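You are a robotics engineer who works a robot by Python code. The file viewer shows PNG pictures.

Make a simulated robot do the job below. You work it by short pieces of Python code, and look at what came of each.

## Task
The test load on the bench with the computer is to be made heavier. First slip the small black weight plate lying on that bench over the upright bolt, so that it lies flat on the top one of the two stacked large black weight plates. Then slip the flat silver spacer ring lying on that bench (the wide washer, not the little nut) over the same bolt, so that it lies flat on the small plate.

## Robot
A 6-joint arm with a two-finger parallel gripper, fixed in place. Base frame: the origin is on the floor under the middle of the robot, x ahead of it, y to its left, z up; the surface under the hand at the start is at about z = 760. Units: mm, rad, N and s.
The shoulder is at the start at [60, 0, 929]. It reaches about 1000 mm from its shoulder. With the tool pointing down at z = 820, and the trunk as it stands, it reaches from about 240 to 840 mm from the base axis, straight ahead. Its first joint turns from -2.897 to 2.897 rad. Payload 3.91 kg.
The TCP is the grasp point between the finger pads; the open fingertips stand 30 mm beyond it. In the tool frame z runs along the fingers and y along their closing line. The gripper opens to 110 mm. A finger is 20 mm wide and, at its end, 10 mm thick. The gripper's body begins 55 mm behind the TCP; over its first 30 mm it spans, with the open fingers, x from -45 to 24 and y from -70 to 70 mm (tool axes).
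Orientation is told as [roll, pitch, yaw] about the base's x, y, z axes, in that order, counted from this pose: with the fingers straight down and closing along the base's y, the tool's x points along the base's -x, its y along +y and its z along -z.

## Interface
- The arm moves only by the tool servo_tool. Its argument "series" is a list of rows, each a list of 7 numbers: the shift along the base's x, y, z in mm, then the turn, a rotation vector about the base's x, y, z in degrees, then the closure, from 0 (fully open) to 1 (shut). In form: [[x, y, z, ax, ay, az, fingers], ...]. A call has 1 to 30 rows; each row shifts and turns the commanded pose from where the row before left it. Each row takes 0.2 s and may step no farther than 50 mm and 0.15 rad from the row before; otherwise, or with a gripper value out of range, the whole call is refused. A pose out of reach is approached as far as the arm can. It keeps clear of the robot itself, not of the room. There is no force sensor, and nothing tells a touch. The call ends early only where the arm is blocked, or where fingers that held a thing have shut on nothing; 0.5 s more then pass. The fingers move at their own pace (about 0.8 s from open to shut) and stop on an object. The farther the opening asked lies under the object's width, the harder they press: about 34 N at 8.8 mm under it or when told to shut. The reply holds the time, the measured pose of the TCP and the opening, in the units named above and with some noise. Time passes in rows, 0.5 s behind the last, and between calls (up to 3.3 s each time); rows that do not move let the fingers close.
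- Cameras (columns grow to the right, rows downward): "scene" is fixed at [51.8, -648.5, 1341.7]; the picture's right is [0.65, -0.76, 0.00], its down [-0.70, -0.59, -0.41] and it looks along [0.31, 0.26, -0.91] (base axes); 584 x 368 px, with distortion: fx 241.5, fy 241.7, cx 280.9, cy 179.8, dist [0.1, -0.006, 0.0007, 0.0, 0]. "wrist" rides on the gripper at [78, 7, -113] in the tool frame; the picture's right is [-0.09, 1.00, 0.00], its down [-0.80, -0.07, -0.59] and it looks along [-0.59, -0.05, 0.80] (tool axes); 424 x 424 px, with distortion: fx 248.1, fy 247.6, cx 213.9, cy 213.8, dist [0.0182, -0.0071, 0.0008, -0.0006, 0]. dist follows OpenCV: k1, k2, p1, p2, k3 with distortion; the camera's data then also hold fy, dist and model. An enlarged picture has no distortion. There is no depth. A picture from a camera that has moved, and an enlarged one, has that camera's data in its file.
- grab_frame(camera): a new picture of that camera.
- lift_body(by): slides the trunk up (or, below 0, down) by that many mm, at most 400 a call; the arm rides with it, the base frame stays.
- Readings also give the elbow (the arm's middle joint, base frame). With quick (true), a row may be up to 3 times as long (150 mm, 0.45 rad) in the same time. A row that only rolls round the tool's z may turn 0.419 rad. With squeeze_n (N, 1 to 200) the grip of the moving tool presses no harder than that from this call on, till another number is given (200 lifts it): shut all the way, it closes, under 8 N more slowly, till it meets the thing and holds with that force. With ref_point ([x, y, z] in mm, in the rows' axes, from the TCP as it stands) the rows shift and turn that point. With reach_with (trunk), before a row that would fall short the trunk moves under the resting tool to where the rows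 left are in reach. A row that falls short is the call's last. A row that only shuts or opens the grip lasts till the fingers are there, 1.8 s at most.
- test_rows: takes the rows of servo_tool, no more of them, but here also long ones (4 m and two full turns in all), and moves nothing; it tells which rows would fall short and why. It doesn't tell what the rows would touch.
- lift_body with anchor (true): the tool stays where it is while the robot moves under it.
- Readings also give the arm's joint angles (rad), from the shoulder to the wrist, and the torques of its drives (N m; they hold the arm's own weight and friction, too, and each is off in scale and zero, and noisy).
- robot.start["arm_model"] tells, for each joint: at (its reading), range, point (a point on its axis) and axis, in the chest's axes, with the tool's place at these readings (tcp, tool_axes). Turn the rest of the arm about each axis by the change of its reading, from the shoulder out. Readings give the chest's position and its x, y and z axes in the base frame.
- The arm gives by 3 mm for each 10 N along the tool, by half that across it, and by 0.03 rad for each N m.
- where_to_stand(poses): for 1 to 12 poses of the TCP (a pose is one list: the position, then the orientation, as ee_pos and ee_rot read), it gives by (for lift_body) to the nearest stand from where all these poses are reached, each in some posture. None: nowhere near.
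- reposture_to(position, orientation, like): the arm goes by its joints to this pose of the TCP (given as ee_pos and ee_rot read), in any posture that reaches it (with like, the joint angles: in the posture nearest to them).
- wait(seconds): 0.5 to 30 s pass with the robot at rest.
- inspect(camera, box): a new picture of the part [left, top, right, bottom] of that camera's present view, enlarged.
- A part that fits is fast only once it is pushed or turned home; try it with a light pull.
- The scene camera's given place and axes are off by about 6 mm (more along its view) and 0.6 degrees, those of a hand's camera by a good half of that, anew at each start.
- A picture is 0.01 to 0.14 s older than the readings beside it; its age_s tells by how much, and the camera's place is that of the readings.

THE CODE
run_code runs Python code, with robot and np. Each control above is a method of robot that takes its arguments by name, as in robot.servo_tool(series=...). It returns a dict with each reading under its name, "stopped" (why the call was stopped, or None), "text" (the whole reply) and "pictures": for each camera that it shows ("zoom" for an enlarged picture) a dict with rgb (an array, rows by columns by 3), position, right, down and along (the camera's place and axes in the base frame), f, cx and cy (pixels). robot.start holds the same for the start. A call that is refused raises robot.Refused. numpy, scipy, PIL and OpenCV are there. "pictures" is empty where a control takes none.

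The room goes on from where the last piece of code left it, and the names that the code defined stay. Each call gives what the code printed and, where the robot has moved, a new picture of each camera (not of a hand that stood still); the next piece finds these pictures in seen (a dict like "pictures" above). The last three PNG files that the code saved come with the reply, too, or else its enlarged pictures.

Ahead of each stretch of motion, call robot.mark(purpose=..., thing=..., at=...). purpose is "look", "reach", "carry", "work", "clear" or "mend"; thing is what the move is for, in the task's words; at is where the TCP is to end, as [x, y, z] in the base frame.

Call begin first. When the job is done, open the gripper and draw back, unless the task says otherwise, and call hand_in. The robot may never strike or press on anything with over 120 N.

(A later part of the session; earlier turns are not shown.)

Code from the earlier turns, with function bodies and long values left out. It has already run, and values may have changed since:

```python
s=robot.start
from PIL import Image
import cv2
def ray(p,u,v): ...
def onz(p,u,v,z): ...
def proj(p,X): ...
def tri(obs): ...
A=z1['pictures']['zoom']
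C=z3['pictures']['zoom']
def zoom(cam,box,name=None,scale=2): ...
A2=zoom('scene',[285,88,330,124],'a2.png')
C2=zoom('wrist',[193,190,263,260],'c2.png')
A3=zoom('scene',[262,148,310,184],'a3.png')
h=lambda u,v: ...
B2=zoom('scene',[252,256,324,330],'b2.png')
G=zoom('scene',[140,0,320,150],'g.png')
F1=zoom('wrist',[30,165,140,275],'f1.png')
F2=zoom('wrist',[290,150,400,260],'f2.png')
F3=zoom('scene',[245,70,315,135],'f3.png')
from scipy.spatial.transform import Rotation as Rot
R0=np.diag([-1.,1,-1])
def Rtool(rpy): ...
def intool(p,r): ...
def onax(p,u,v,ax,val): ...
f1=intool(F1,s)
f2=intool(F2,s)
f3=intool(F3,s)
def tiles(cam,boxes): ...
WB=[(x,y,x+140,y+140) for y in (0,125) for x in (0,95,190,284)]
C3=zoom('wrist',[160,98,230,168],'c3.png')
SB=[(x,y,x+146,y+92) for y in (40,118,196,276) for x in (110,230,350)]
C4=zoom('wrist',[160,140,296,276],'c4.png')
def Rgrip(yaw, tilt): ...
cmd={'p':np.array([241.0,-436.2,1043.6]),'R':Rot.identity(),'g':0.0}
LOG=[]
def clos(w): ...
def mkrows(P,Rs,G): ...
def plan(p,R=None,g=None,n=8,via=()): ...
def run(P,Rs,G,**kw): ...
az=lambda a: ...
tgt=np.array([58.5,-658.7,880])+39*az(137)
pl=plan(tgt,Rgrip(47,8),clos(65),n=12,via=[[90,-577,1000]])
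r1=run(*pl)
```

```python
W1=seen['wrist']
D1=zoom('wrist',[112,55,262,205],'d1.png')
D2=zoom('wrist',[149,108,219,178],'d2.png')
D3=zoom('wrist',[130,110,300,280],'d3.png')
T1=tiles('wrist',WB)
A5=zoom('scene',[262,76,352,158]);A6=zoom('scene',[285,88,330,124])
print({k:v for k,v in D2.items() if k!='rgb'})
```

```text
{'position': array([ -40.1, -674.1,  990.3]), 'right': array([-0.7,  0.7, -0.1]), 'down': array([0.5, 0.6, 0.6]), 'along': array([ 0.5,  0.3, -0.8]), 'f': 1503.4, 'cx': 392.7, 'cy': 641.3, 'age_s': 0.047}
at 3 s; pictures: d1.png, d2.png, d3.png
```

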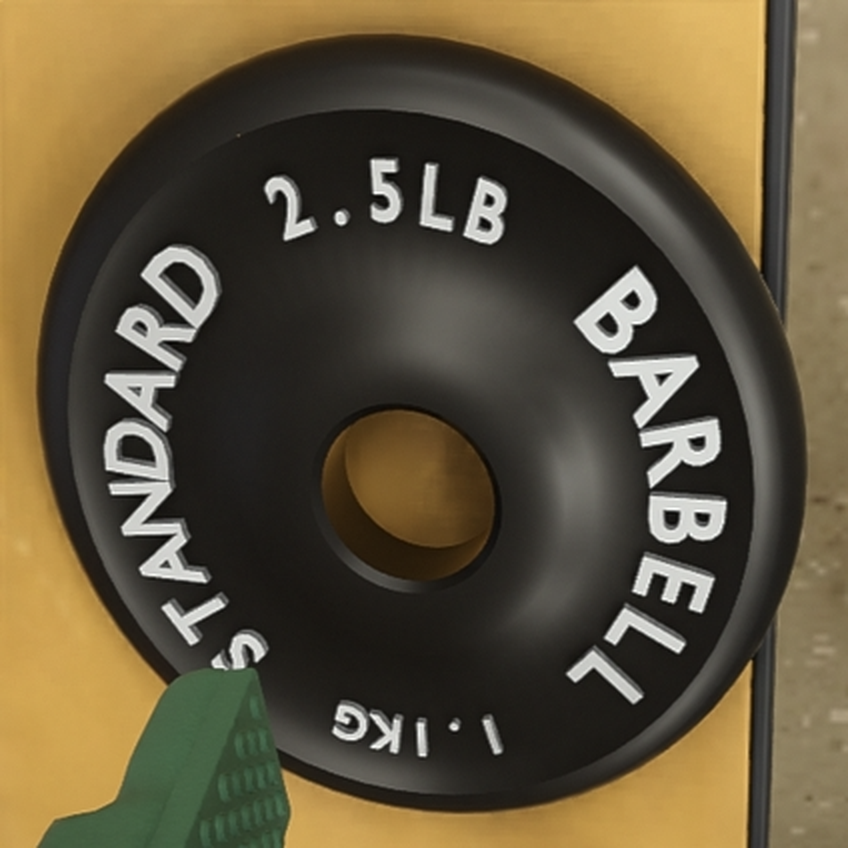

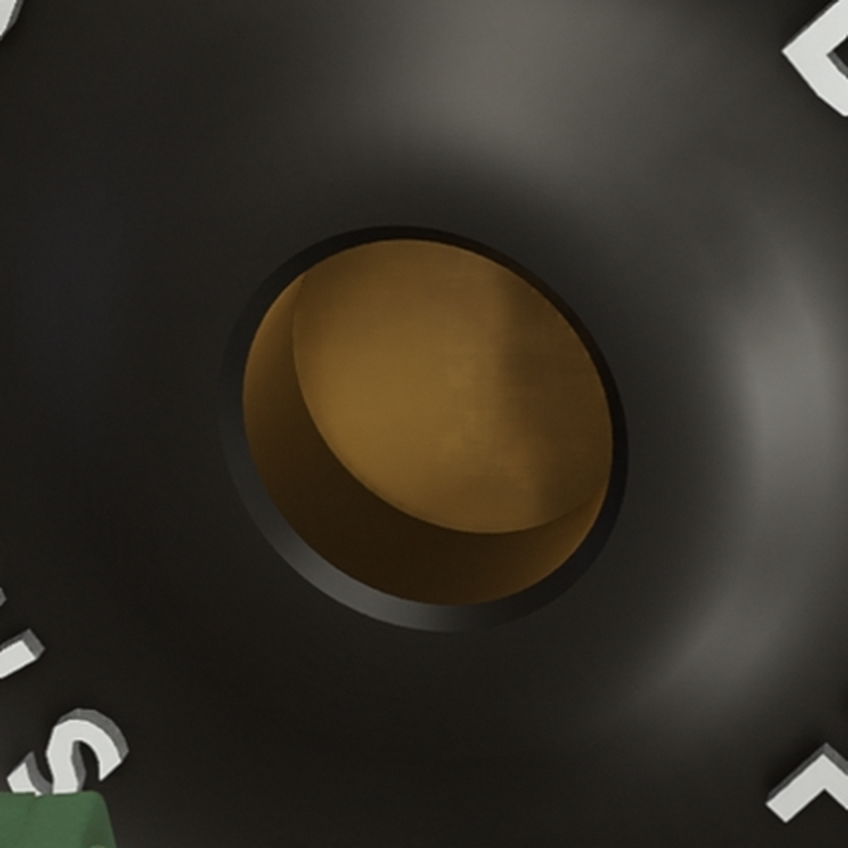

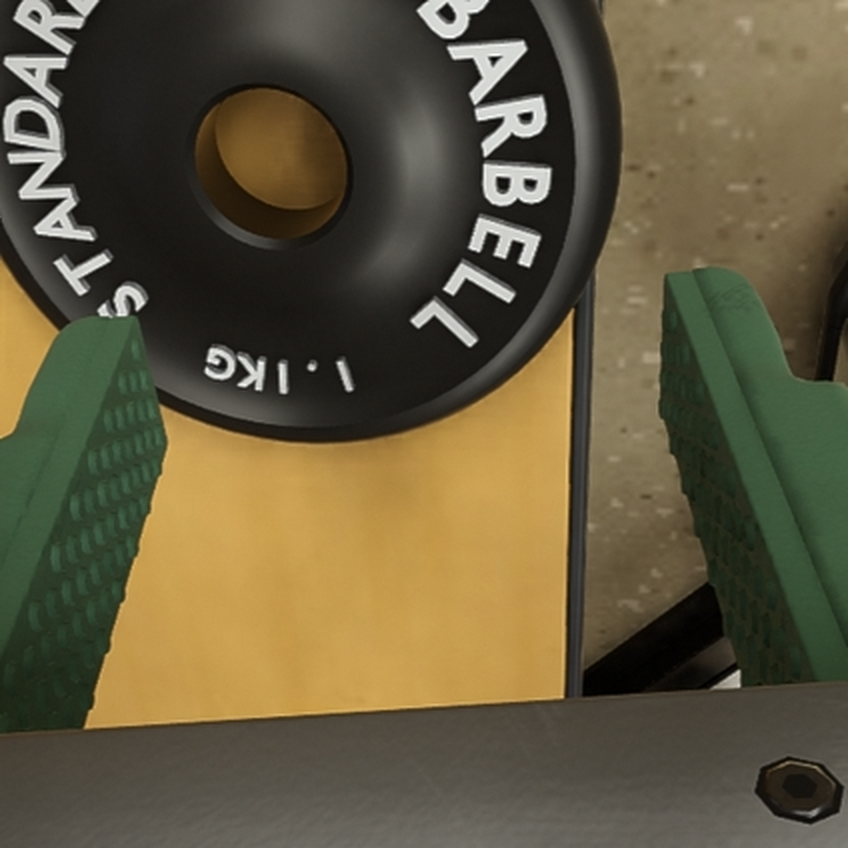

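```python
from scipy.optimize import least_squares
from scipy.ndimage import map_coordinates,gaussian_filter
np.set_printoptions(precision=2,suppress=True)
def circ(p,pts,z,half=True):
    X=np.array([onz(p,*(h(*q) if half else q),z)[:2] for q in pts])
    a=np.linalg.lstsq(np.c_[2*X,np.ones(len(X))],(X**2).sum(1),rcond=None)[0]
    r=np.sqrt(a[2]+a[0]**2+a[1]**2);return np.array([a[0],a[1],z,r,np.std(np.linalg.norm(X-a[:2],axis=1))])
top=[(243,395),(304,274),(405,239),(520,276),(612,440),(570,561),(450,605),(320,553)]
cham=[(219,398),(400,226),(628,450),(448,632),(300,572)]
bot=[(293,335),(310,415),(360,483),(420,520),(490,533),(560,519),(600,492)]
face=[(68,420),(380,110),(753,490),(450,793),(150,199),(650,237),(690,690)]
for z in(755,760,765,770,775,780):
    print(circ(D2,top,z),circ(D2,cham,z),circ(D2,bot,z),circ(D1,face,z))
pairs=[((533,135),(455,727)),((622,590),(341,219)),((391,571),(638,270)),((438,522),(575,320)),((372,191),(642,697)),((435,202),(568,675))]
for a,b in pairs: print(tri([(B2,*h(*a)),(D1,*h(*b))]))
d3=intool(D3,r1)
for q,x in [((136,317),9.4),((168,438),-9.4),((665,275),9.4),((658,402),-9.4)]: print(onax(d3,*h(*q),0,x))
def save(p,name,scale=2,gam=1):
    a=p['rgb'] if isinstance(p,dict) else p
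    a=(255*(a/255.)**gam).astype(np.uint8)
    im=Image.fromarray(a); im.resize((im.width*scale,im.height*scale),Image.LANCZOS).save(name)
N1=zoom('wrist',[0,0,70,70],'n1.png');N2=zoom('scene',[340,318,388,350],'n2.png');save(A5,'a5.png',gam=.6)
```

```text
[  73.69 -657.86  755.     15.7     0.11] [  74.57 -657.77  755.     17.43    0.05] [  66.79 -658.88  755.     14.79    0.05] [  74.57 -657.75  755.     61.79    0.26]
[  71.27 -658.2   760.     15.36    0.11] [  72.14 -658.12  760.     17.06    0.05] [  64.52 -659.2   760.     14.48    0.05] [  72.14 -658.1   760.     60.48    0.25]
[  68.85 -658.55  765.     15.03    0.11] [  69.7  -658.47  765.     16.69    0.05] [  62.25 -659.52  765.     14.17    0.05] [  69.7  -658.45  765.     59.17    0.25]
[  66.43 -658.89  770.     14.69    0.1 ] [  67.26 -658.81  770.     16.32    0.05] [  59.97 -659.85  770.     13.85    0.05] [  67.26 -658.79  770.     57.85    0.24]
[  64.02 -659.24  775.     14.36    0.1 ] [  64.83 -659.16  775.     15.95    0.05] [  57.7  -660.17  775.     13.54    0.05] [  64.83 -659.14  775.     56.54    0.24]
[  61.6  -659.58  780.     14.03    0.1 ] [  62.39 -659.51  780.     15.58    0.04] [  55.43 -660.49  780.     13.22    0.04] [  62.39 -659.49  780.     55.23    0.23]
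(array([  85.9 , -627.61,  784.28]), [np.float64(1.4276445636803843), np.float64(1.4276445636804216)])
(array([  33.84, -691.5 ,  785.24]), [np.float64(0.15767353386344868), np.float64(0.15767353386340474)])
(array([   8.54, -656.63,  790.88]), [np.float64(0.7601559344760118), np.float64(0.7601559344759932)])
(array([  20.29, -658.16,  787.34]), [np.float64(0.838656487914904), np.float64(0.8386564879147578)])
(array([  56.98, -609.77,  786.23]), [np.float64(1.4929874737500746), np.float64(1.4929874737499578)])
(array([  63.51, -620.77,  785.12]), [np.float64(1.4789261849919801), np.float64(1.4789261849919977)])
[  9.4 -33.9  25. ]
[ -9.4  -34.11  26.49]
[ 9.4  31.15 24.8 ]
[-9.4  31.01 26.26]
at 3 s; pictures: n1.png, n2.png, a5.png
```

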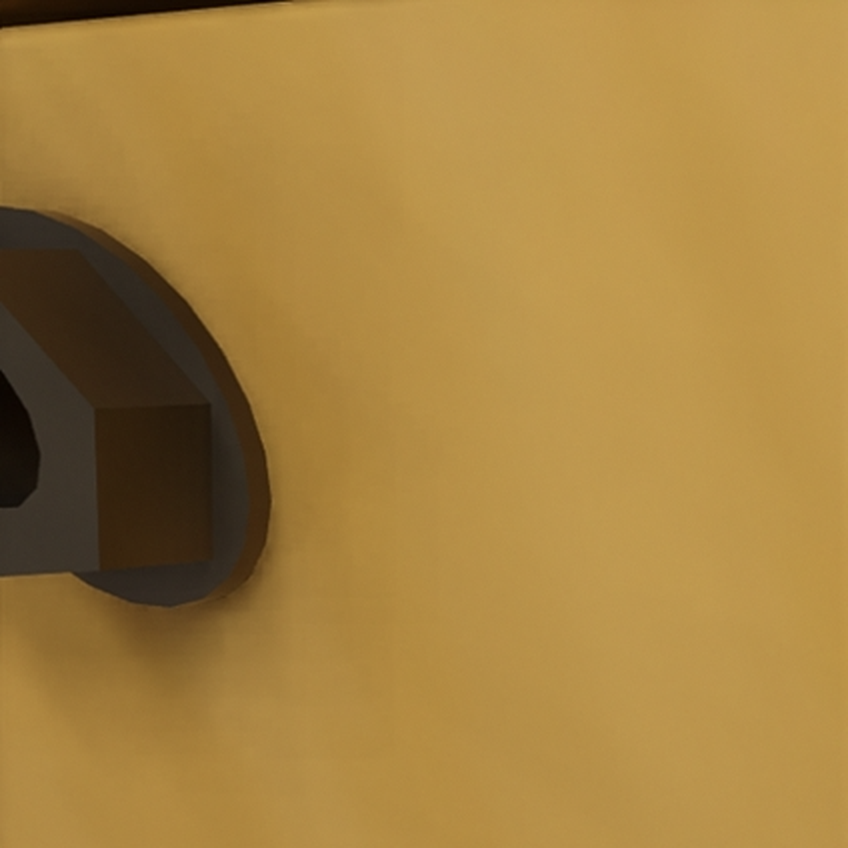

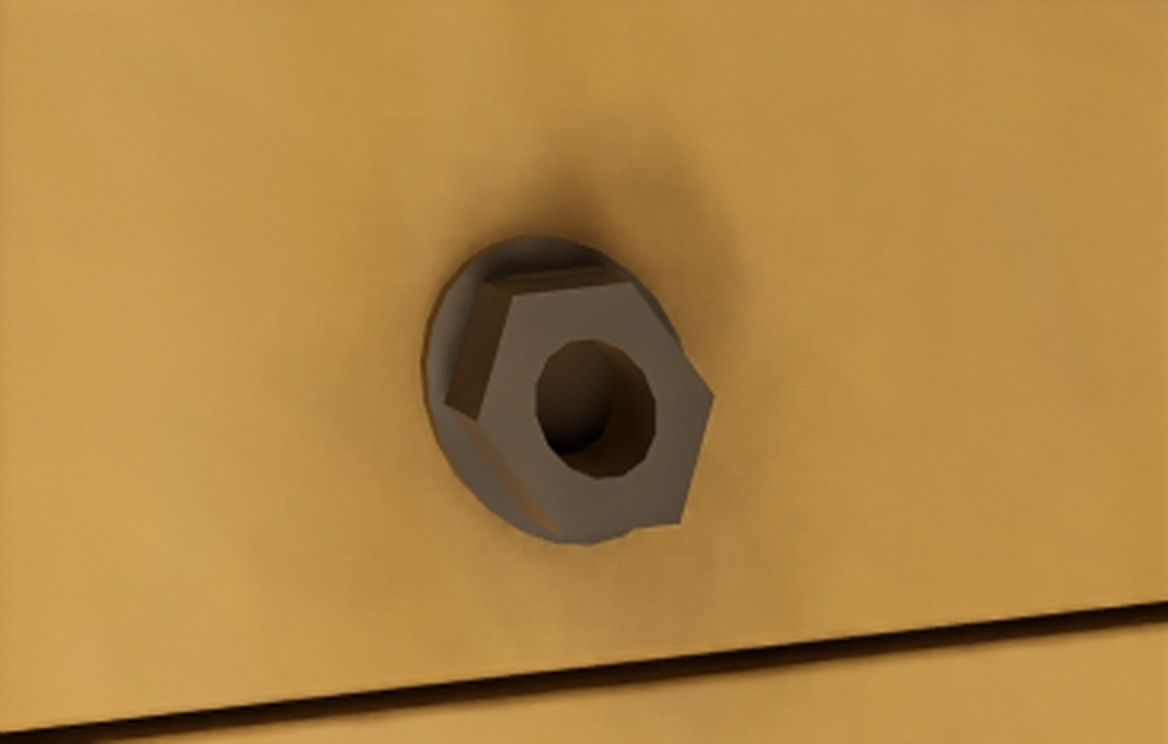

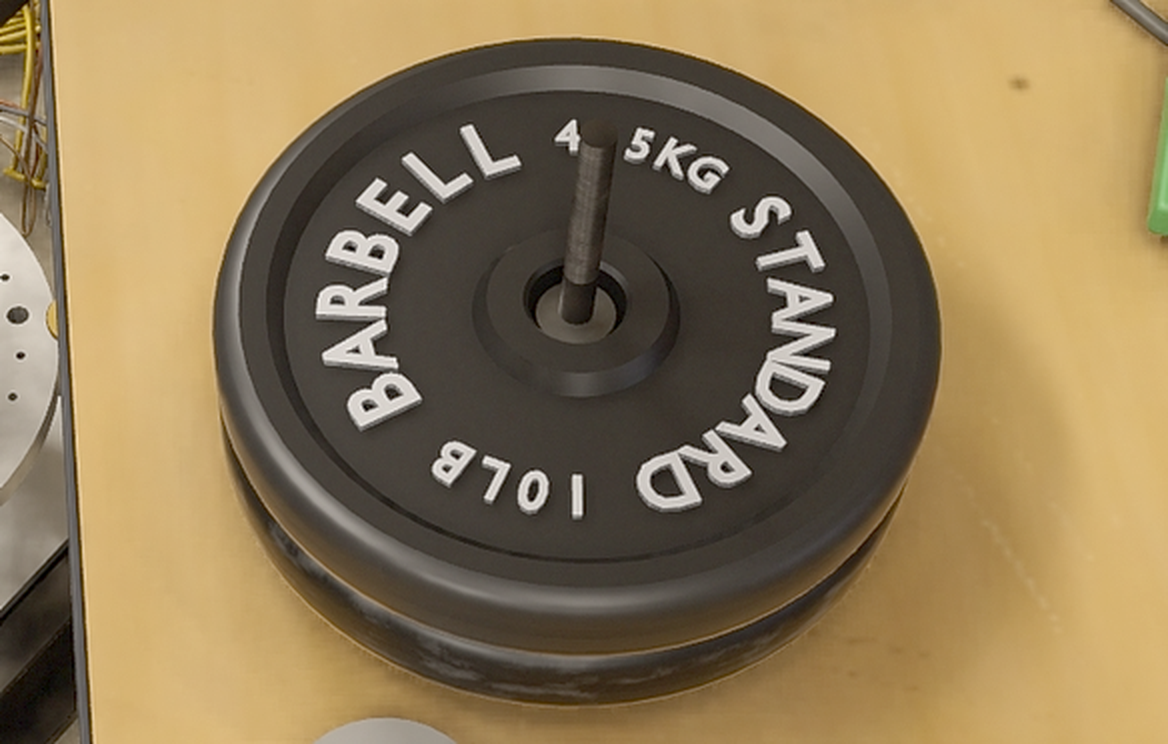

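```python
def blobs(p,z,c,rmin,rmax,thr,res=0.25,ext=90):
    # rectify onto plane z, return centroids of bright letters
    gx=np.arange(-ext,ext,res);X,Y=np.meshgrid(gx+c[0],gx+c[1])
    uv=proj(p,np.c_[X.ravel(),Y.ravel(),np.full(X.size,z)]).reshape(*X.shape,2).astype(np.float32)
    im=cv2.remap(p['rgb'],uv[...,0],uv[...,1],cv2.INTER_LINEAR)
    rr=np.hypot(X-c[0],Y-c[1]);m=((im.min(2)>thr)&(rr>rmin)&(rr<rmax)).astype(np.uint8)
    n,lab,st,ce=cv2.connectedComponentsWithStats(m)
    return [(np.array([gx[0]+ce[i,0]*res+c[0],gx[0]+ce[i,1]*res+c[1],z]),st[i,4]*res*res) for i in range(1,n) if st[i,4]*res*res>1.5],im,m
OBS=[] # (name, kind, pic, u, v)
def addmatch(tag,pa,ca,pb,cb,z,rmin,rmax,kb,thr=(160,160)):
    a,ia,ma=blobs(pa,z,ca,rmin,rmax,thr[0]);b,ib,mb=blobs(pb,z,cb,rmin,rmax,thr[1]);k=0
    for i,(x,ar) in enumerate(a):
        d=[np.linalg.norm((x[:2]-ca)-(y[:2]-cb)) for y,_ in b];j=int(np.argmin(d))
        if d[j]<3 and .8<ar/b[j][1]<1.25:
            nm=f'{tag}{i}'
            if not any(o[0]==nm and o[1]=='s' for o in OBS): OBS.append((nm,'s',pa,*proj(pa,x)[0]))
            OBS.append((nm,kb,pb,*proj(pb,b[j][0])[0]));k+=1
    print(tag,len(a),len(b),k);return np.hstack([ia,ib]),np.hstack([ma,mb])
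i1,m1=addmatch('L',A5,onz(A2,*h(559,437),851)[:2],C4,onz(C2,*h(419,425),851)[:2],847,42,78,0)
i2,m2=addmatch('P',B2,np.array([58.5,-658.7]),D1,np.array([63.9,-659.3]),777,30,54,1)
save(np.vstack([m1,m2])*255,'m.png',1)
def addpt(nm,*os):
    for k,p,u,v in os: OBS.append((nm,k,p,*h(u,v)))
wa=circ(A3,[(335,356),(805,362),(570,151),(570,568),(400,211),(745,220),(735,507),(400,502)],775)
wc=circ(C3,[(178,425),(648,445),(412,200),(425,667),(250,264),(585,276),(590,594),(250,598)],775)
print(wa,wc)
OBS.append(('washer','s',A3,*proj(A3,wa[:3])[0]));OBS.append(('washer',0,C3,*proj(C3,wc[:3])[0]))
addpt('hub',('s',A2,559,437),(0,C2,419,425))
for a in [(513,295),(477,420),(632,282)]:
    for b in [(95,408),(100,570)]:
        print(a,b,tri([(N2,*h(*a)),(N1,*h(*b))]))
def camT(p): return np.stack([p['right'],p['down'],p['along']],1),p['position']
for p,r in((C,s),(D1,r1)):
    q=intool(p,r);print(q['position'],np.round(camT(q)[0].T,4).tolist())
E1=zoom('wrist',[347,115,417,185],'e1.png');E2=zoom('scene',[150,222,220,268],'e2.png')
```

```text
L 23 20 16
P 23 23 21
[ 284.93 -466.42  775.     29.95    0.11] [ 291.13 -470.21  775.     30.05    0.3 ]
(513, 295) (95, 408) (array([ 100.06, -815.28,  766.58]), [np.float64(3.5435165832764386), np.float64(3.5435165832765674)])
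(513, 295) (100, 570) (array([ 101.01, -809.01,  777.68]), [np.float64(0.03976725861105475), np.float64(0.0397672586112641)])
(477, 420) (95, 408) (array([  91.73, -811.61,  777.48]), [np.float64(0.07425940320401084), np.float64(0.07425940320416809)])
(477, 420) (100, 570) (array([  92.53, -805.35,  788.67]), [np.float64(3.416942527253352), np.float64(3.4169425272531924)])
(632, 282) (95, 408) (array([ 109.33, -826.21,  750.94]), [np.float64(2.631721533513516), np.float64(2.631721533513621)])
(632, 282) (100, 570) (array([ 110.05, -819.15,  763.44]), [np.float64(1.177041060332841), np.float64(1.1770410603329973)])
[  77.42    8.15 -114.31] [[-0.0877, 0.9961, 0.0008], [-0.7992, -0.0699, -0.597], [-0.5948, -0.0529, 0.8022]]
[  77.09    7.53 -112.99] [[-0.0891, 0.996, 0.0016], [-0.8008, -0.0707, -0.5948], [-0.5921, -0.0542, 0.804]]
at 3 s; pictures: m.png, e1.png, e2.png
```

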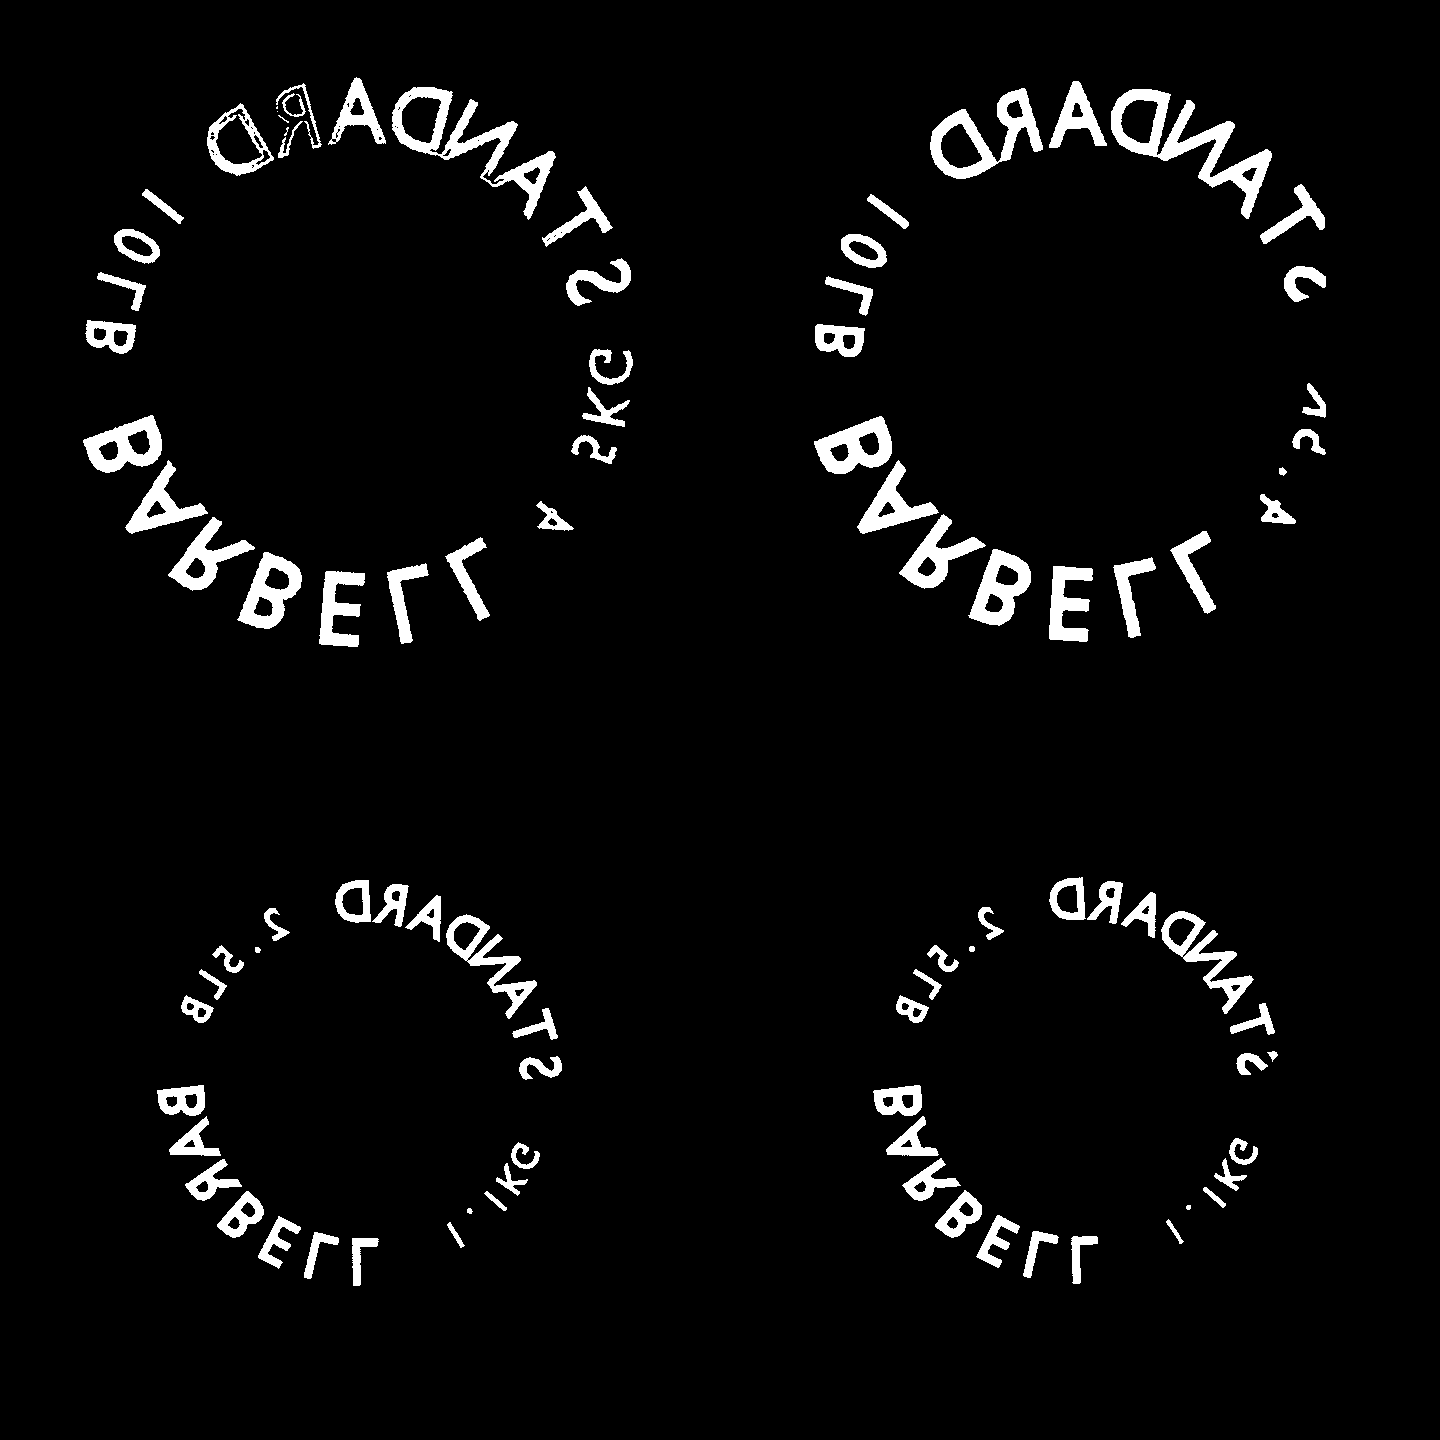

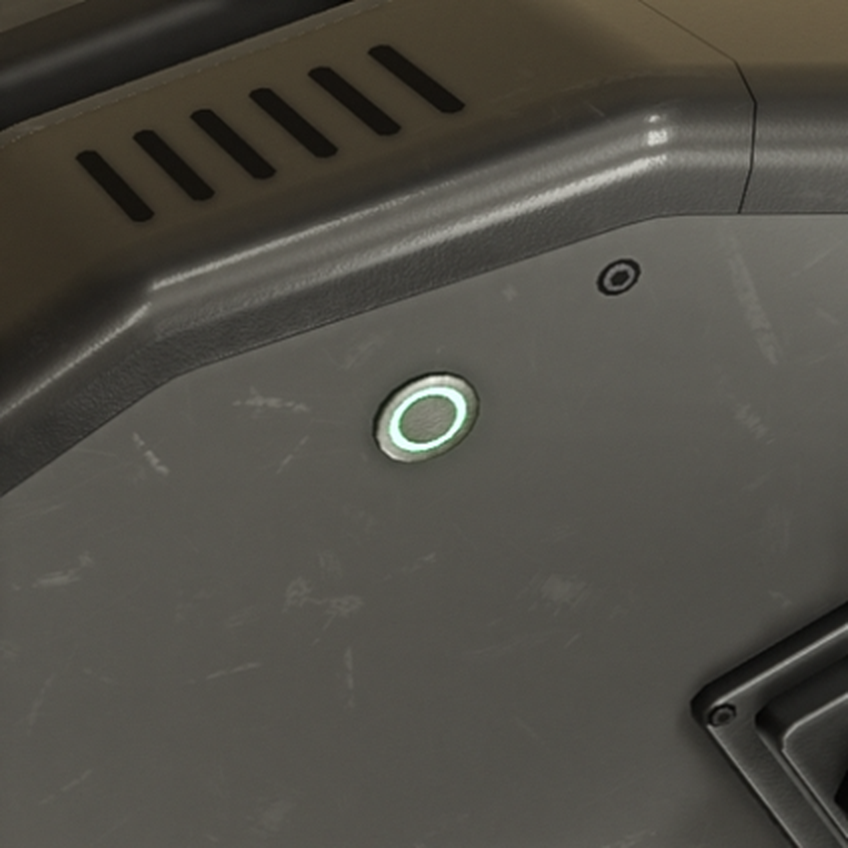

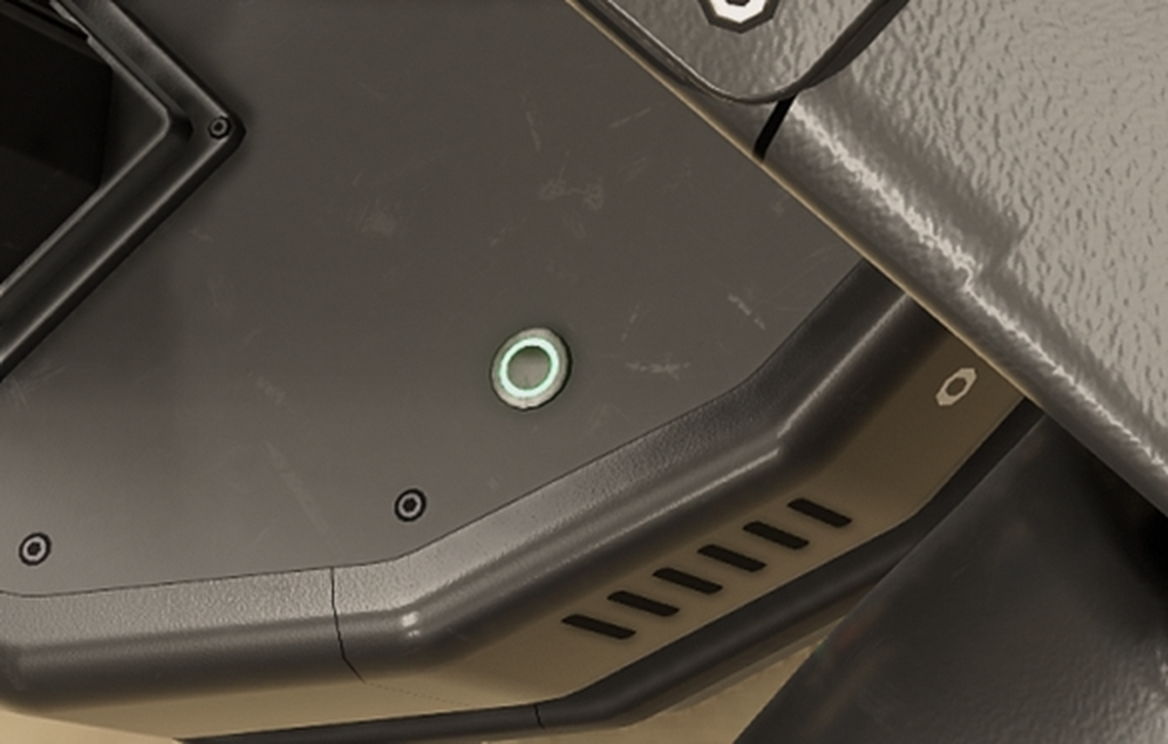

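```python
OBS=[o for o in OBS if not o[0].startswith('L')]
i1,m1=addmatch('L',A5,onz(A2,*h(559,437),851)[:2],C4,onz(C2,*h(419,425),851)[:2],847,42,78,0,thr=(135,160))
addpt('n1',('s',N2,513,295),(1,N1,100,570));addpt('n2',('s',N2,477,420),(1,N1,95,408))
addpt('btn',('s',E2,530,367),(1,E1,428,419));addpt('sc1',('s',E2,410,505),(1,E1,619,277));addpt('sc2',('s',E2,218,126),(1,E1,723,715))
# points on the hand (tool frame): name starts with '#'
addpt('#scrA',('s',G,729,411));addpt('#scrB',('s',G,667,370));addpt('#scrC',('s',G,521,279));addpt('#scrD',('s',G,465,244))
W0=s['pictures']['wrist']
HS=[zoom('wrist',[x-35,y-35,x+35,y+35]) for x,y in[(45,283),(114,279),(291,269),(368,264)]]
save(np.vstack([np.hstack([q['rgb'] for q in HS[:2]]),np.hstack([q['rgb'] for q in HS[2:]])]),'hs.png',1)
Mn=np.mean([camT(intool(p,r))[0] for p,r in((C,s),(D1,r1))],0);Mn=Rot.from_matrix(Mn).as_matrix();tn=np.array([77.6,7.4,-113.3])
VIEW={0:C,1:D1}
def toolnom(p):
    M,o=camT(p);R=Rot.from_matrix(M).as_matrix()@Mn.T;return R,o-R@tn
for k in VIEW: print(toolnom(VIEW[k])[1])
```

```text
L 20 20 16
[ 240.95 -435.76 1044.22]
[  30.14 -633.17  879.37]
at 3 s; pictures: hs.png
```

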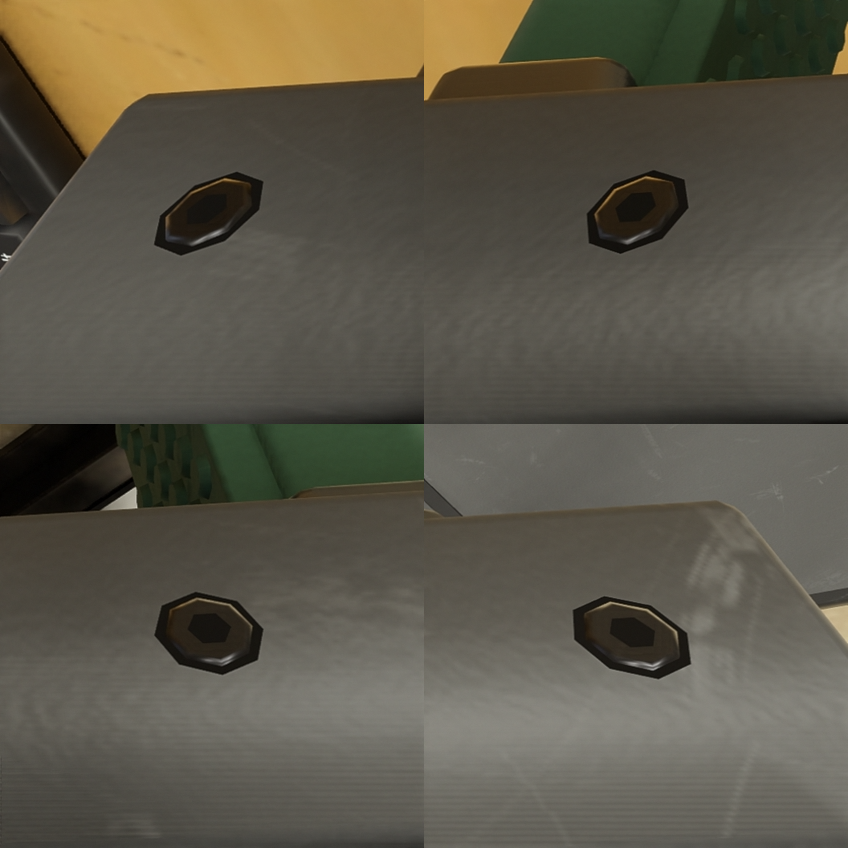

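```python
OBS=[o for o in OBS if not o[0].startswith('#')]
# hand observations: (function of shape params -> tool point, cam kind, view, pic, u, v, sigma mm)
HO=[]
scr=[lambda q:[q[0],-q[1],q[3]],lambda q:[q[0],-q[2],q[3]],lambda q:[q[0],q[2],q[3]],lambda q:[q[0],q[1],q[3]]]
for f,a,p,b in zip(scr,[(729,411),(667,370),(521,279),(465,244)],HS,[(206,209),(211,207),(209,205),(208,208)]):
    HO.append((f,'s',0,G,*h(*a),.4));HO.append((f,'w',1,p,*b,.15))
def tip(sx,sy,w): return lambda q:[sx*q[4],sy*(w/2+q[6]),q[5]]
for p,vw,w,sy,a,b in[(F1,0,110,-1,(705,87),(769,280)),(F2,0,110,1,(88,92),(61,300)),(D3,1,65,-1,(136,317),(168,438)),(D3,1,65,1,(665,275),(658,402))]:
    HO.append((tip(1,sy,w),'w',vw,p,*h(*a),.4));HO.append((tip(-1,sy,w),'w',vw,p,*h(*b),.4))
HO.append((tip(1,-1,110),'s',0,F3,*h(524,672),.6));HO.append((tip(1,1,110),'s',0,G,*h(555,454),.8));HO.append((tip(-1,1,110),'s',0,G,*h(595,415),.8))
def setT(p,M,o):
    q=dict(p);q['right'],q['down'],q['along']=M.T;q['position']=o;return q
def corr(p,e,n=None):
    M,o=camT(p);M=Rot.from_matrix(M).as_matrix()
    if n is not None: e=e+n
    return setT(p,M@Rot.from_rotvec(e[3:]).as_matrix(),o+M@e[:3])
def BA(q0=[24,42,22,-62,9.5,29,.7],qs=[2,10,10,10,.7,3,.7]):
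    names=sorted({o[0] for o in OBS});vk=sorted(VIEW);nv=len(vk)
    def loc(p,u,v):
        o,d=ray(p,u,v);return np.linalg.solve(camT(p)[0],d)
    L=[(names.index(o[0]),o[1],loc(*o[2:])) for o in OBS];HL=[loc(*o[3:6]) for o in HO]
    def fun(x,out=False):
        es,ew,q=x[:6],x[6:12],x[12:19];nz=x[19:].reshape(nv,6)
        cams={'s':camT(corr(A,es))};tools={}
        for i,k in enumerate(vk):
            pn=corr(VIEW[k],nz[i]);cams[k]=camT(corr(pn,ew));tools[k]=toolnom(pn)
        AA=np.zeros((len(names),3,3));bb=np.zeros((len(names),3));RR=[]
        for i,k,d in L:
            M,o=cams[k];d=M@d;d/=np.linalg.norm(d);Pm=np.eye(3)-np.outer(d,d);AA[i]+=Pm;bb[i]+=Pm@o;RR.append((i,Pm,o))
        X=np.linalg.solve(AA,bb[...,None])[...,0]
        res=[Pm@(X[i]-o)/.2 for i,Pm,o in RR]
        for tag in 'LP':
            zz=X[[i for i,n in enumerate(names) if n[0]==tag],2];res.append((zz-zz.mean())/.7)
        for o_,d in zip(HO,HL):
            R,t=tools[o_[2]];Y=t+R@np.array(o_[0](q));M,o=cams['s' if o_[1]=='s' else o_[2]];d=M@d;d=d/np.linalg.norm(d)
            res.append(((Y-o)-d*(d@(Y-o)))/o_[6])
        r=np.concatenate(res);r=np.sign(r)*np.sqrt(2*4*(np.sqrt(1+r*r/4)-1))
        pri=np.r_[es/[4,4,7,.008,.008,.008],ew/[2.3,2.3,4,.005,.005,.005],(q-q0)/qs,(nz/[.4,.4,.4,.0015,.0015,.0015]).ravel()]
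        if out:return dict(zip(names,X)),np.sqrt(np.mean(r**2))
        return np.r_[r,pri]
    x0=np.r_[np.zeros(12),q0,np.zeros(6*nv)]
    sol=least_squares(fun,x0,x_scale='jac');x=sol.x
    sd=np.sqrt(np.diag(np.linalg.inv(sol.jac.T@sol.jac)))
    X,rms=fun(x,True)
    k=[1,1,1,1e3,1e3,1e3]
    print('rms',rms,'\nes',x[:6]*k,sd[:6]*k,'\new',x[6:12]*k,sd[6:12]*k,'\nq',x[12:19],sd[12:19],'\nnoise',x[19:].reshape(nv,6)*k)
    for tag in 'LP':print(tag,np.mean([v[2] for n,v in X.items() if n[0]==tag]),np.std([v[2] for n,v in X.items() if n[0]==tag]))
    print({n:v for n,v in X.items() if n[0] not in 'LP'})
    return x[:6],x[6:12],x[12:19],dict(zip(vk,x[19:].reshape(nv,6))),X
es,ew,qq,nz,PX=BA()
cs=lambda p:corr(p,es)
cw=lambda p,k=None:corr(corr(p,nz[k]) if k is not None else p,ew)
zP=np.mean([v[2] for n,v in PX.items() if n[0]=='P'])
for z in (zP,zP-1,zP-2): print(circ(cw(D2,1),cham,z),circ(cw(D2,1),top,z-1.7),circ(cw(D2,1),bot,z-16))
```

```text
rms 0.26978831968035005 
es [ 6.31 -2.16  0.2  -1.11 -2.69 12.25] [0.86 1.37 2.12 1.97 1.94 1.56] 
ew [ 1.   -0.63 -0.88  2.27  2.98 -1.89] [0.2  1.18 1.71 2.22 1.58 1.36] 
q [ 23.29  46.12  25.32 -66.57   9.44  27.48   0.78] [0.47 0.37 0.22 1.98 0.16 1.94 0.29] 
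noise [[-0.19  0.07  0.1   0.02  0.09 -1.24]
 [ 0.27  0.07 -0.03 -0.3  -0.18 -0.44]]
L 829.4795227626998 0.16388578976032533
P 777.0185935608366 0.16344990333440285
{'btn': array([ -83.6 , -200.68,  252.56]), 'hub': array([ 428.01, -426.43,  832.41]), 'n1': array([ 102.2 , -811.25,  773.37]), 'n2': array([  92.78, -813.86,  773.17]), 'sc1': array([-128.65, -202.45,  249.85]), 'sc2': array([-94.55, -85.12, 256.35]), 'washer': array([ 290.27, -468.65,  772.87])}
[  61.66 -658.86  777.02   15.79    0.04] [  61.68 -658.82  775.32   14.33    0.1 ] [  61.82 -658.85  761.02   14.42    0.05]
[  62.14 -658.79  776.02   15.86    0.04] [  62.16 -658.75  774.32   14.4     0.1 ] [  62.27 -658.78  760.02   14.48    0.05]
[  62.63 -658.72  775.02   15.94    0.04] [  62.64 -658.68  773.32   14.46    0.1 ] [  62.72 -658.72  759.02   14.54    0.05]
at 3 s; pictures: none, as the robot has not moved
```

```python
pc=np.array([62.0,-658.8,0])
grip=pc+39.5*az(137)+[0,0,791]
robot.mark(purpose='reach',thing='small black weight plate',at=grip.tolist())
r2=run(*plan(grip+[0,0.9,17.5],Rgrip(47,7),n=5))
H1=zoom('wrist',[35,78,285,328],'h1.png');H2=zoom('wrist',[110,140,200,230],'h2.png')
print(toolnom(H1)[1])
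```

```text
time_s: 4.9
ee_pos: [34.3, -629.9, 808.0]
ee_rot: [-0.121, -0.004, 0.819]
grip_width: 64.6
joint angles: [1.538, 0.93, 0.0, 1.11, 0.103, 1.019, -2.405]
joint torques: [0.39, -26.47, -0.72, -6.87, -0.77, -0.16, 0.12]
elbow: [69.2, -315.7, 1221.6]
joints allow a turn about the tool's z of: [5.411, -0.524]
trunk travel left (down, up): [-344.0, 196.0]
chest position: [-1.1, -1.2, 930.0]
chest axes: [[1.0, 0.0, 0.0005], [0.0, 1.0, 0.0023], [-0.0005, -0.0023, 1.0]]
stopped None cmd [  33.11 -630.96  808.5 ] [-0.122, 0.0, 0.82]
[  33.81 -631.5   808.52]
at 5 s; pictures: scene, wrist, h1.png, h2.png
```

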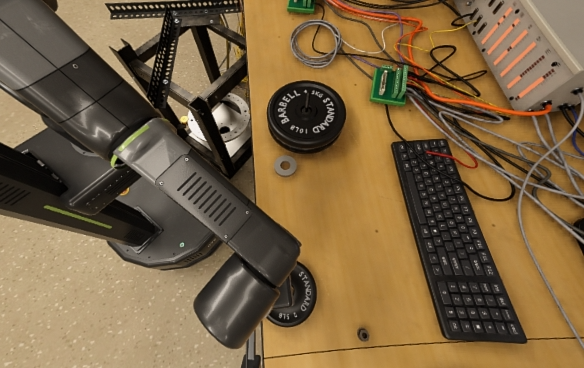

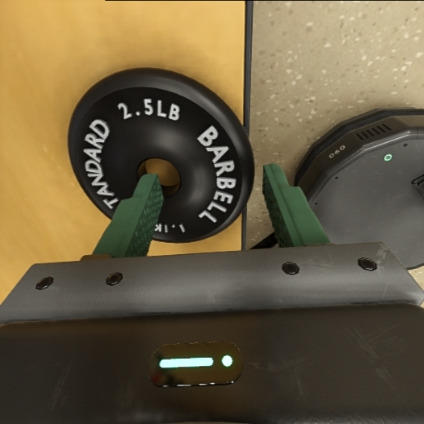

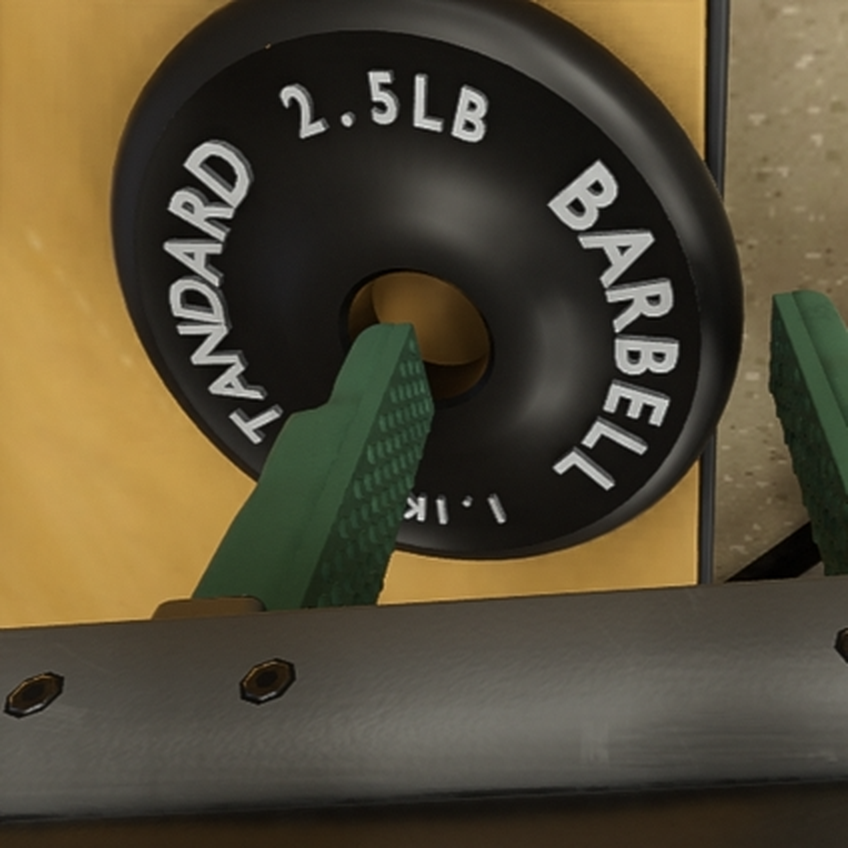

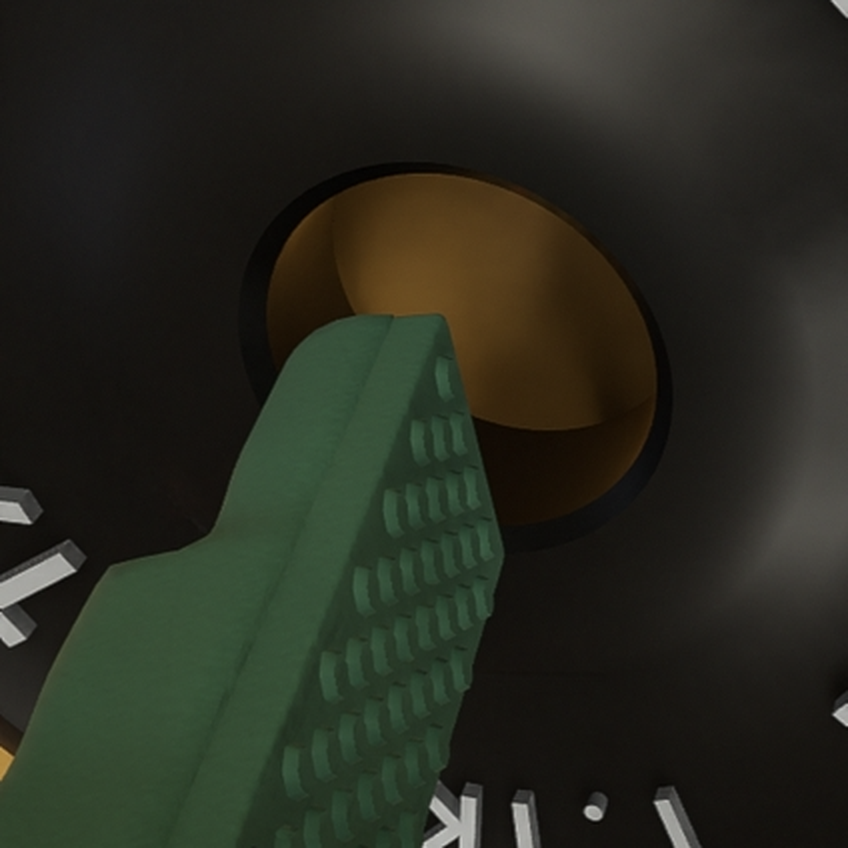

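```python
VIEW[2]=H1
n0=len(OBS)
i2,m2=addmatch('P',B2,np.array([58.5,-658.7]),H1,np.array([63.5,-659.3]),777,30,54,2)
E3=zoom('wrist',[353,122,423,192])
e=E3['rgb'].astype(float);m=(e[...,1]>225);yy,xx=np.nonzero(m);el=cv2.fitEllipse(np.c_[xx,yy].astype(np.float32));print(el)
OBS.append(('btn',2,E3,*el[0]))
es,ew,qq,nz,PX=BA()
zP=np.mean([v[2] for n,v in PX.items() if n[0]=='P'])
cham2=[(239,325),(415,162),(673,390),(510,552),(610,520),(290,213)];top2=[(267,315),(425,173),(657,378),(505,526),(600,492),(332,198)]
print(circ(cw(H2,2),cham2,zP-1),circ(cw(H2,2),top2,zP-2.6),circ(cw(D2,1),cham,zP-1))
R,t=toolnom(corr(H1,nz[2]));print(t)
for q in[(10,-32.5,29),(-10,-32.5,29),(10,-42.5,29),(-10,-42.5,29),(0,32.5,29)]:
    X=t+R@np.array(q);print(q,(X-pc)@az(137),(X-pc)@az(47),X[2])
for q in[(700,570),(714,570),(742,310)]:print((onz(cw(H1,2),*h(*q),760)-pc)@az(137))
```

```text
P 23 20 15
((212.78298950195312, 214.57366943359375), (26.570693969726562, 39.3121337890625), 61.24989318847656)
rms 0.27122388835095934 
es [ 6.41 -1.96  0.05 -1.41 -2.59 12.  ] [0.84 1.33 2.07 1.85 1.85 1.47] 
ew [ 1.05 -0.75 -0.83  2.05  2.58 -2.  ] [0.19 1.18 1.7  2.12 1.54 1.34] 
q [ 23.26  46.19  25.36 -66.4    9.44  27.65   0.8 ] [0.47 0.36 0.22 1.97 0.16 1.93 0.29] 
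noise [[-0.25 -0.    0.14  0.29  0.01 -1.42]
 [-0.06  0.26 -0.48  0.44  0.22 -0.63]
 [ 0.33 -0.08  0.44 -1.13 -0.75  0.11]]
L 829.1036458446802 0.17553832101324232
P 777.7039732478431 0.15031977005584607
{'btn': array([ -83.9 , -201.49,  252.94]), 'hub': array([ 428.01, -426.63,  832.04]), 'n1': array([ 102.  , -811.49,  774.04]), 'n2': array([  92.59, -814.1 ,  773.84]), 'sc1': array([-128.9 , -203.29,  250.28]), 'sc2': array([-94.83, -86.01, 256.73]), 'washer': array([ 290.21, -468.89,  772.43])}
[  62.46 -659.    776.7    15.86    0.15] [  62.55 -659.12  775.1    14.4     0.1 ] [  61.93 -659.21  776.7    15.84    0.04]
[  33.93 -631.14  808.19]
(10, -32.5, 29) 3.6654928605156663 -8.934879401094875 783.2788161502426
(-10, -32.5, 29) 3.6182201473886884 11.064989757845499 783.333578508307
(10, -42.5, 29) -6.261963376930662 -8.961635789034204 784.4808547308598
(-10, -42.5, 29) -6.309236090057718 11.038233369906088 784.5356170889243
(0, 32.5, 29) 68.17032204735332 1.2389716999810203 775.4929465552627
53.539178141381186
57.15513966007737
63.71174862539244
at 5 s; pictures: 070_zoom.png
```

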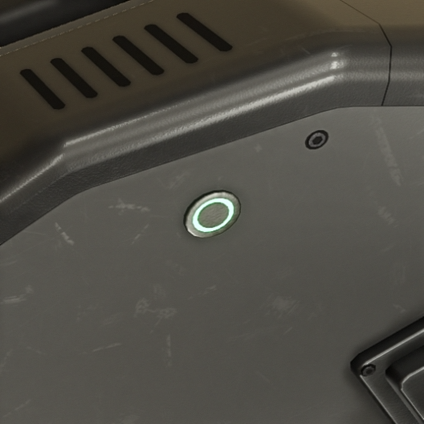

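```python
tg=cmd['p']-0.9*az(47)+0.3*az(137)+[0,0,-18]
robot.mark(purpose='reach',thing='small black weight plate',at=tg.tolist())
r3=run(*plan(tg,n=3))
H3=zoom('wrist',[85,125,215,255],'h3.png');print(toolnom(H3)[1])
if r3['stopped'] is None and abs(toolnom(H3)[1][2]-tg[2])<2:
    r4=run(*plan(tg,g=1.0,n=1))
    H4=zoom('wrist',[35,48,315,328],'h4.png');H5=zoom('wrist',[85,125,215,255],'h5.png');print(toolnom(H4)[1])
```

```text
time_s: 5.8
ee_pos: [33.3, -630.7, 789.6]
ee_rot: [-0.121, -0.006, 0.819]
grip_width: 64.6
joint angles: [1.538, 0.955, 0.0, 1.119, 0.105, 0.986, -2.41]
joint torques: [-0.07, -26.5, -0.4, -6.64, -0.84, -0.11, 0.14]
elbow: [71.1, -318.8, 1218.9]
joints allow a turn about the tool's z of: [5.411, -0.524]
trunk travel left (down, up): [-344.0, 196.0]
chest position: [-1.1, -1.3, 930.0]
chest axes: [[1.0, 0.0, 0.0005], [0.0, 1.0, 0.0023], [-0.0005, -0.0023, 1.0]]
stopped None cmd [  32.28 -631.41  790.5 ] [-0.122, 0.0, 0.82]
[  33.73 -631.22  791.11]
time_s: 7.0
ee_pos: [33.6, -630.7, 789.3]
ee_rot: [-0.115, 0.005, 0.819]
grip_width: 54.3
joint angles: [1.534, 0.953, 0.0, 1.122, 0.094, 0.981, -2.403]
joint torques: [0.39, -26.98, -0.65, -6.33, -0.49, 0.03, 0.28]
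elbow: [76.0, -318.7, 1220.2]
joints allow a turn about the tool's z of: [5.411, -0.524]
trunk travel left (down, up): [-344.0, 196.0]
chest position: [-1.0, -1.5, 930.0]
chest axes: [[1.0, 0.0001, 0.0004], [-0.0001, 1.0, 0.0025], [-0.0004, -0.0025, 1.0]]
stopped None cmd [  32.28 -631.41  790.5 ] [-0.122, 0.0, 0.82]
[  34.65 -630.    789.88]
at 7 s; pictures: scene, wrist, h3.png, h4.png, h5.png
```

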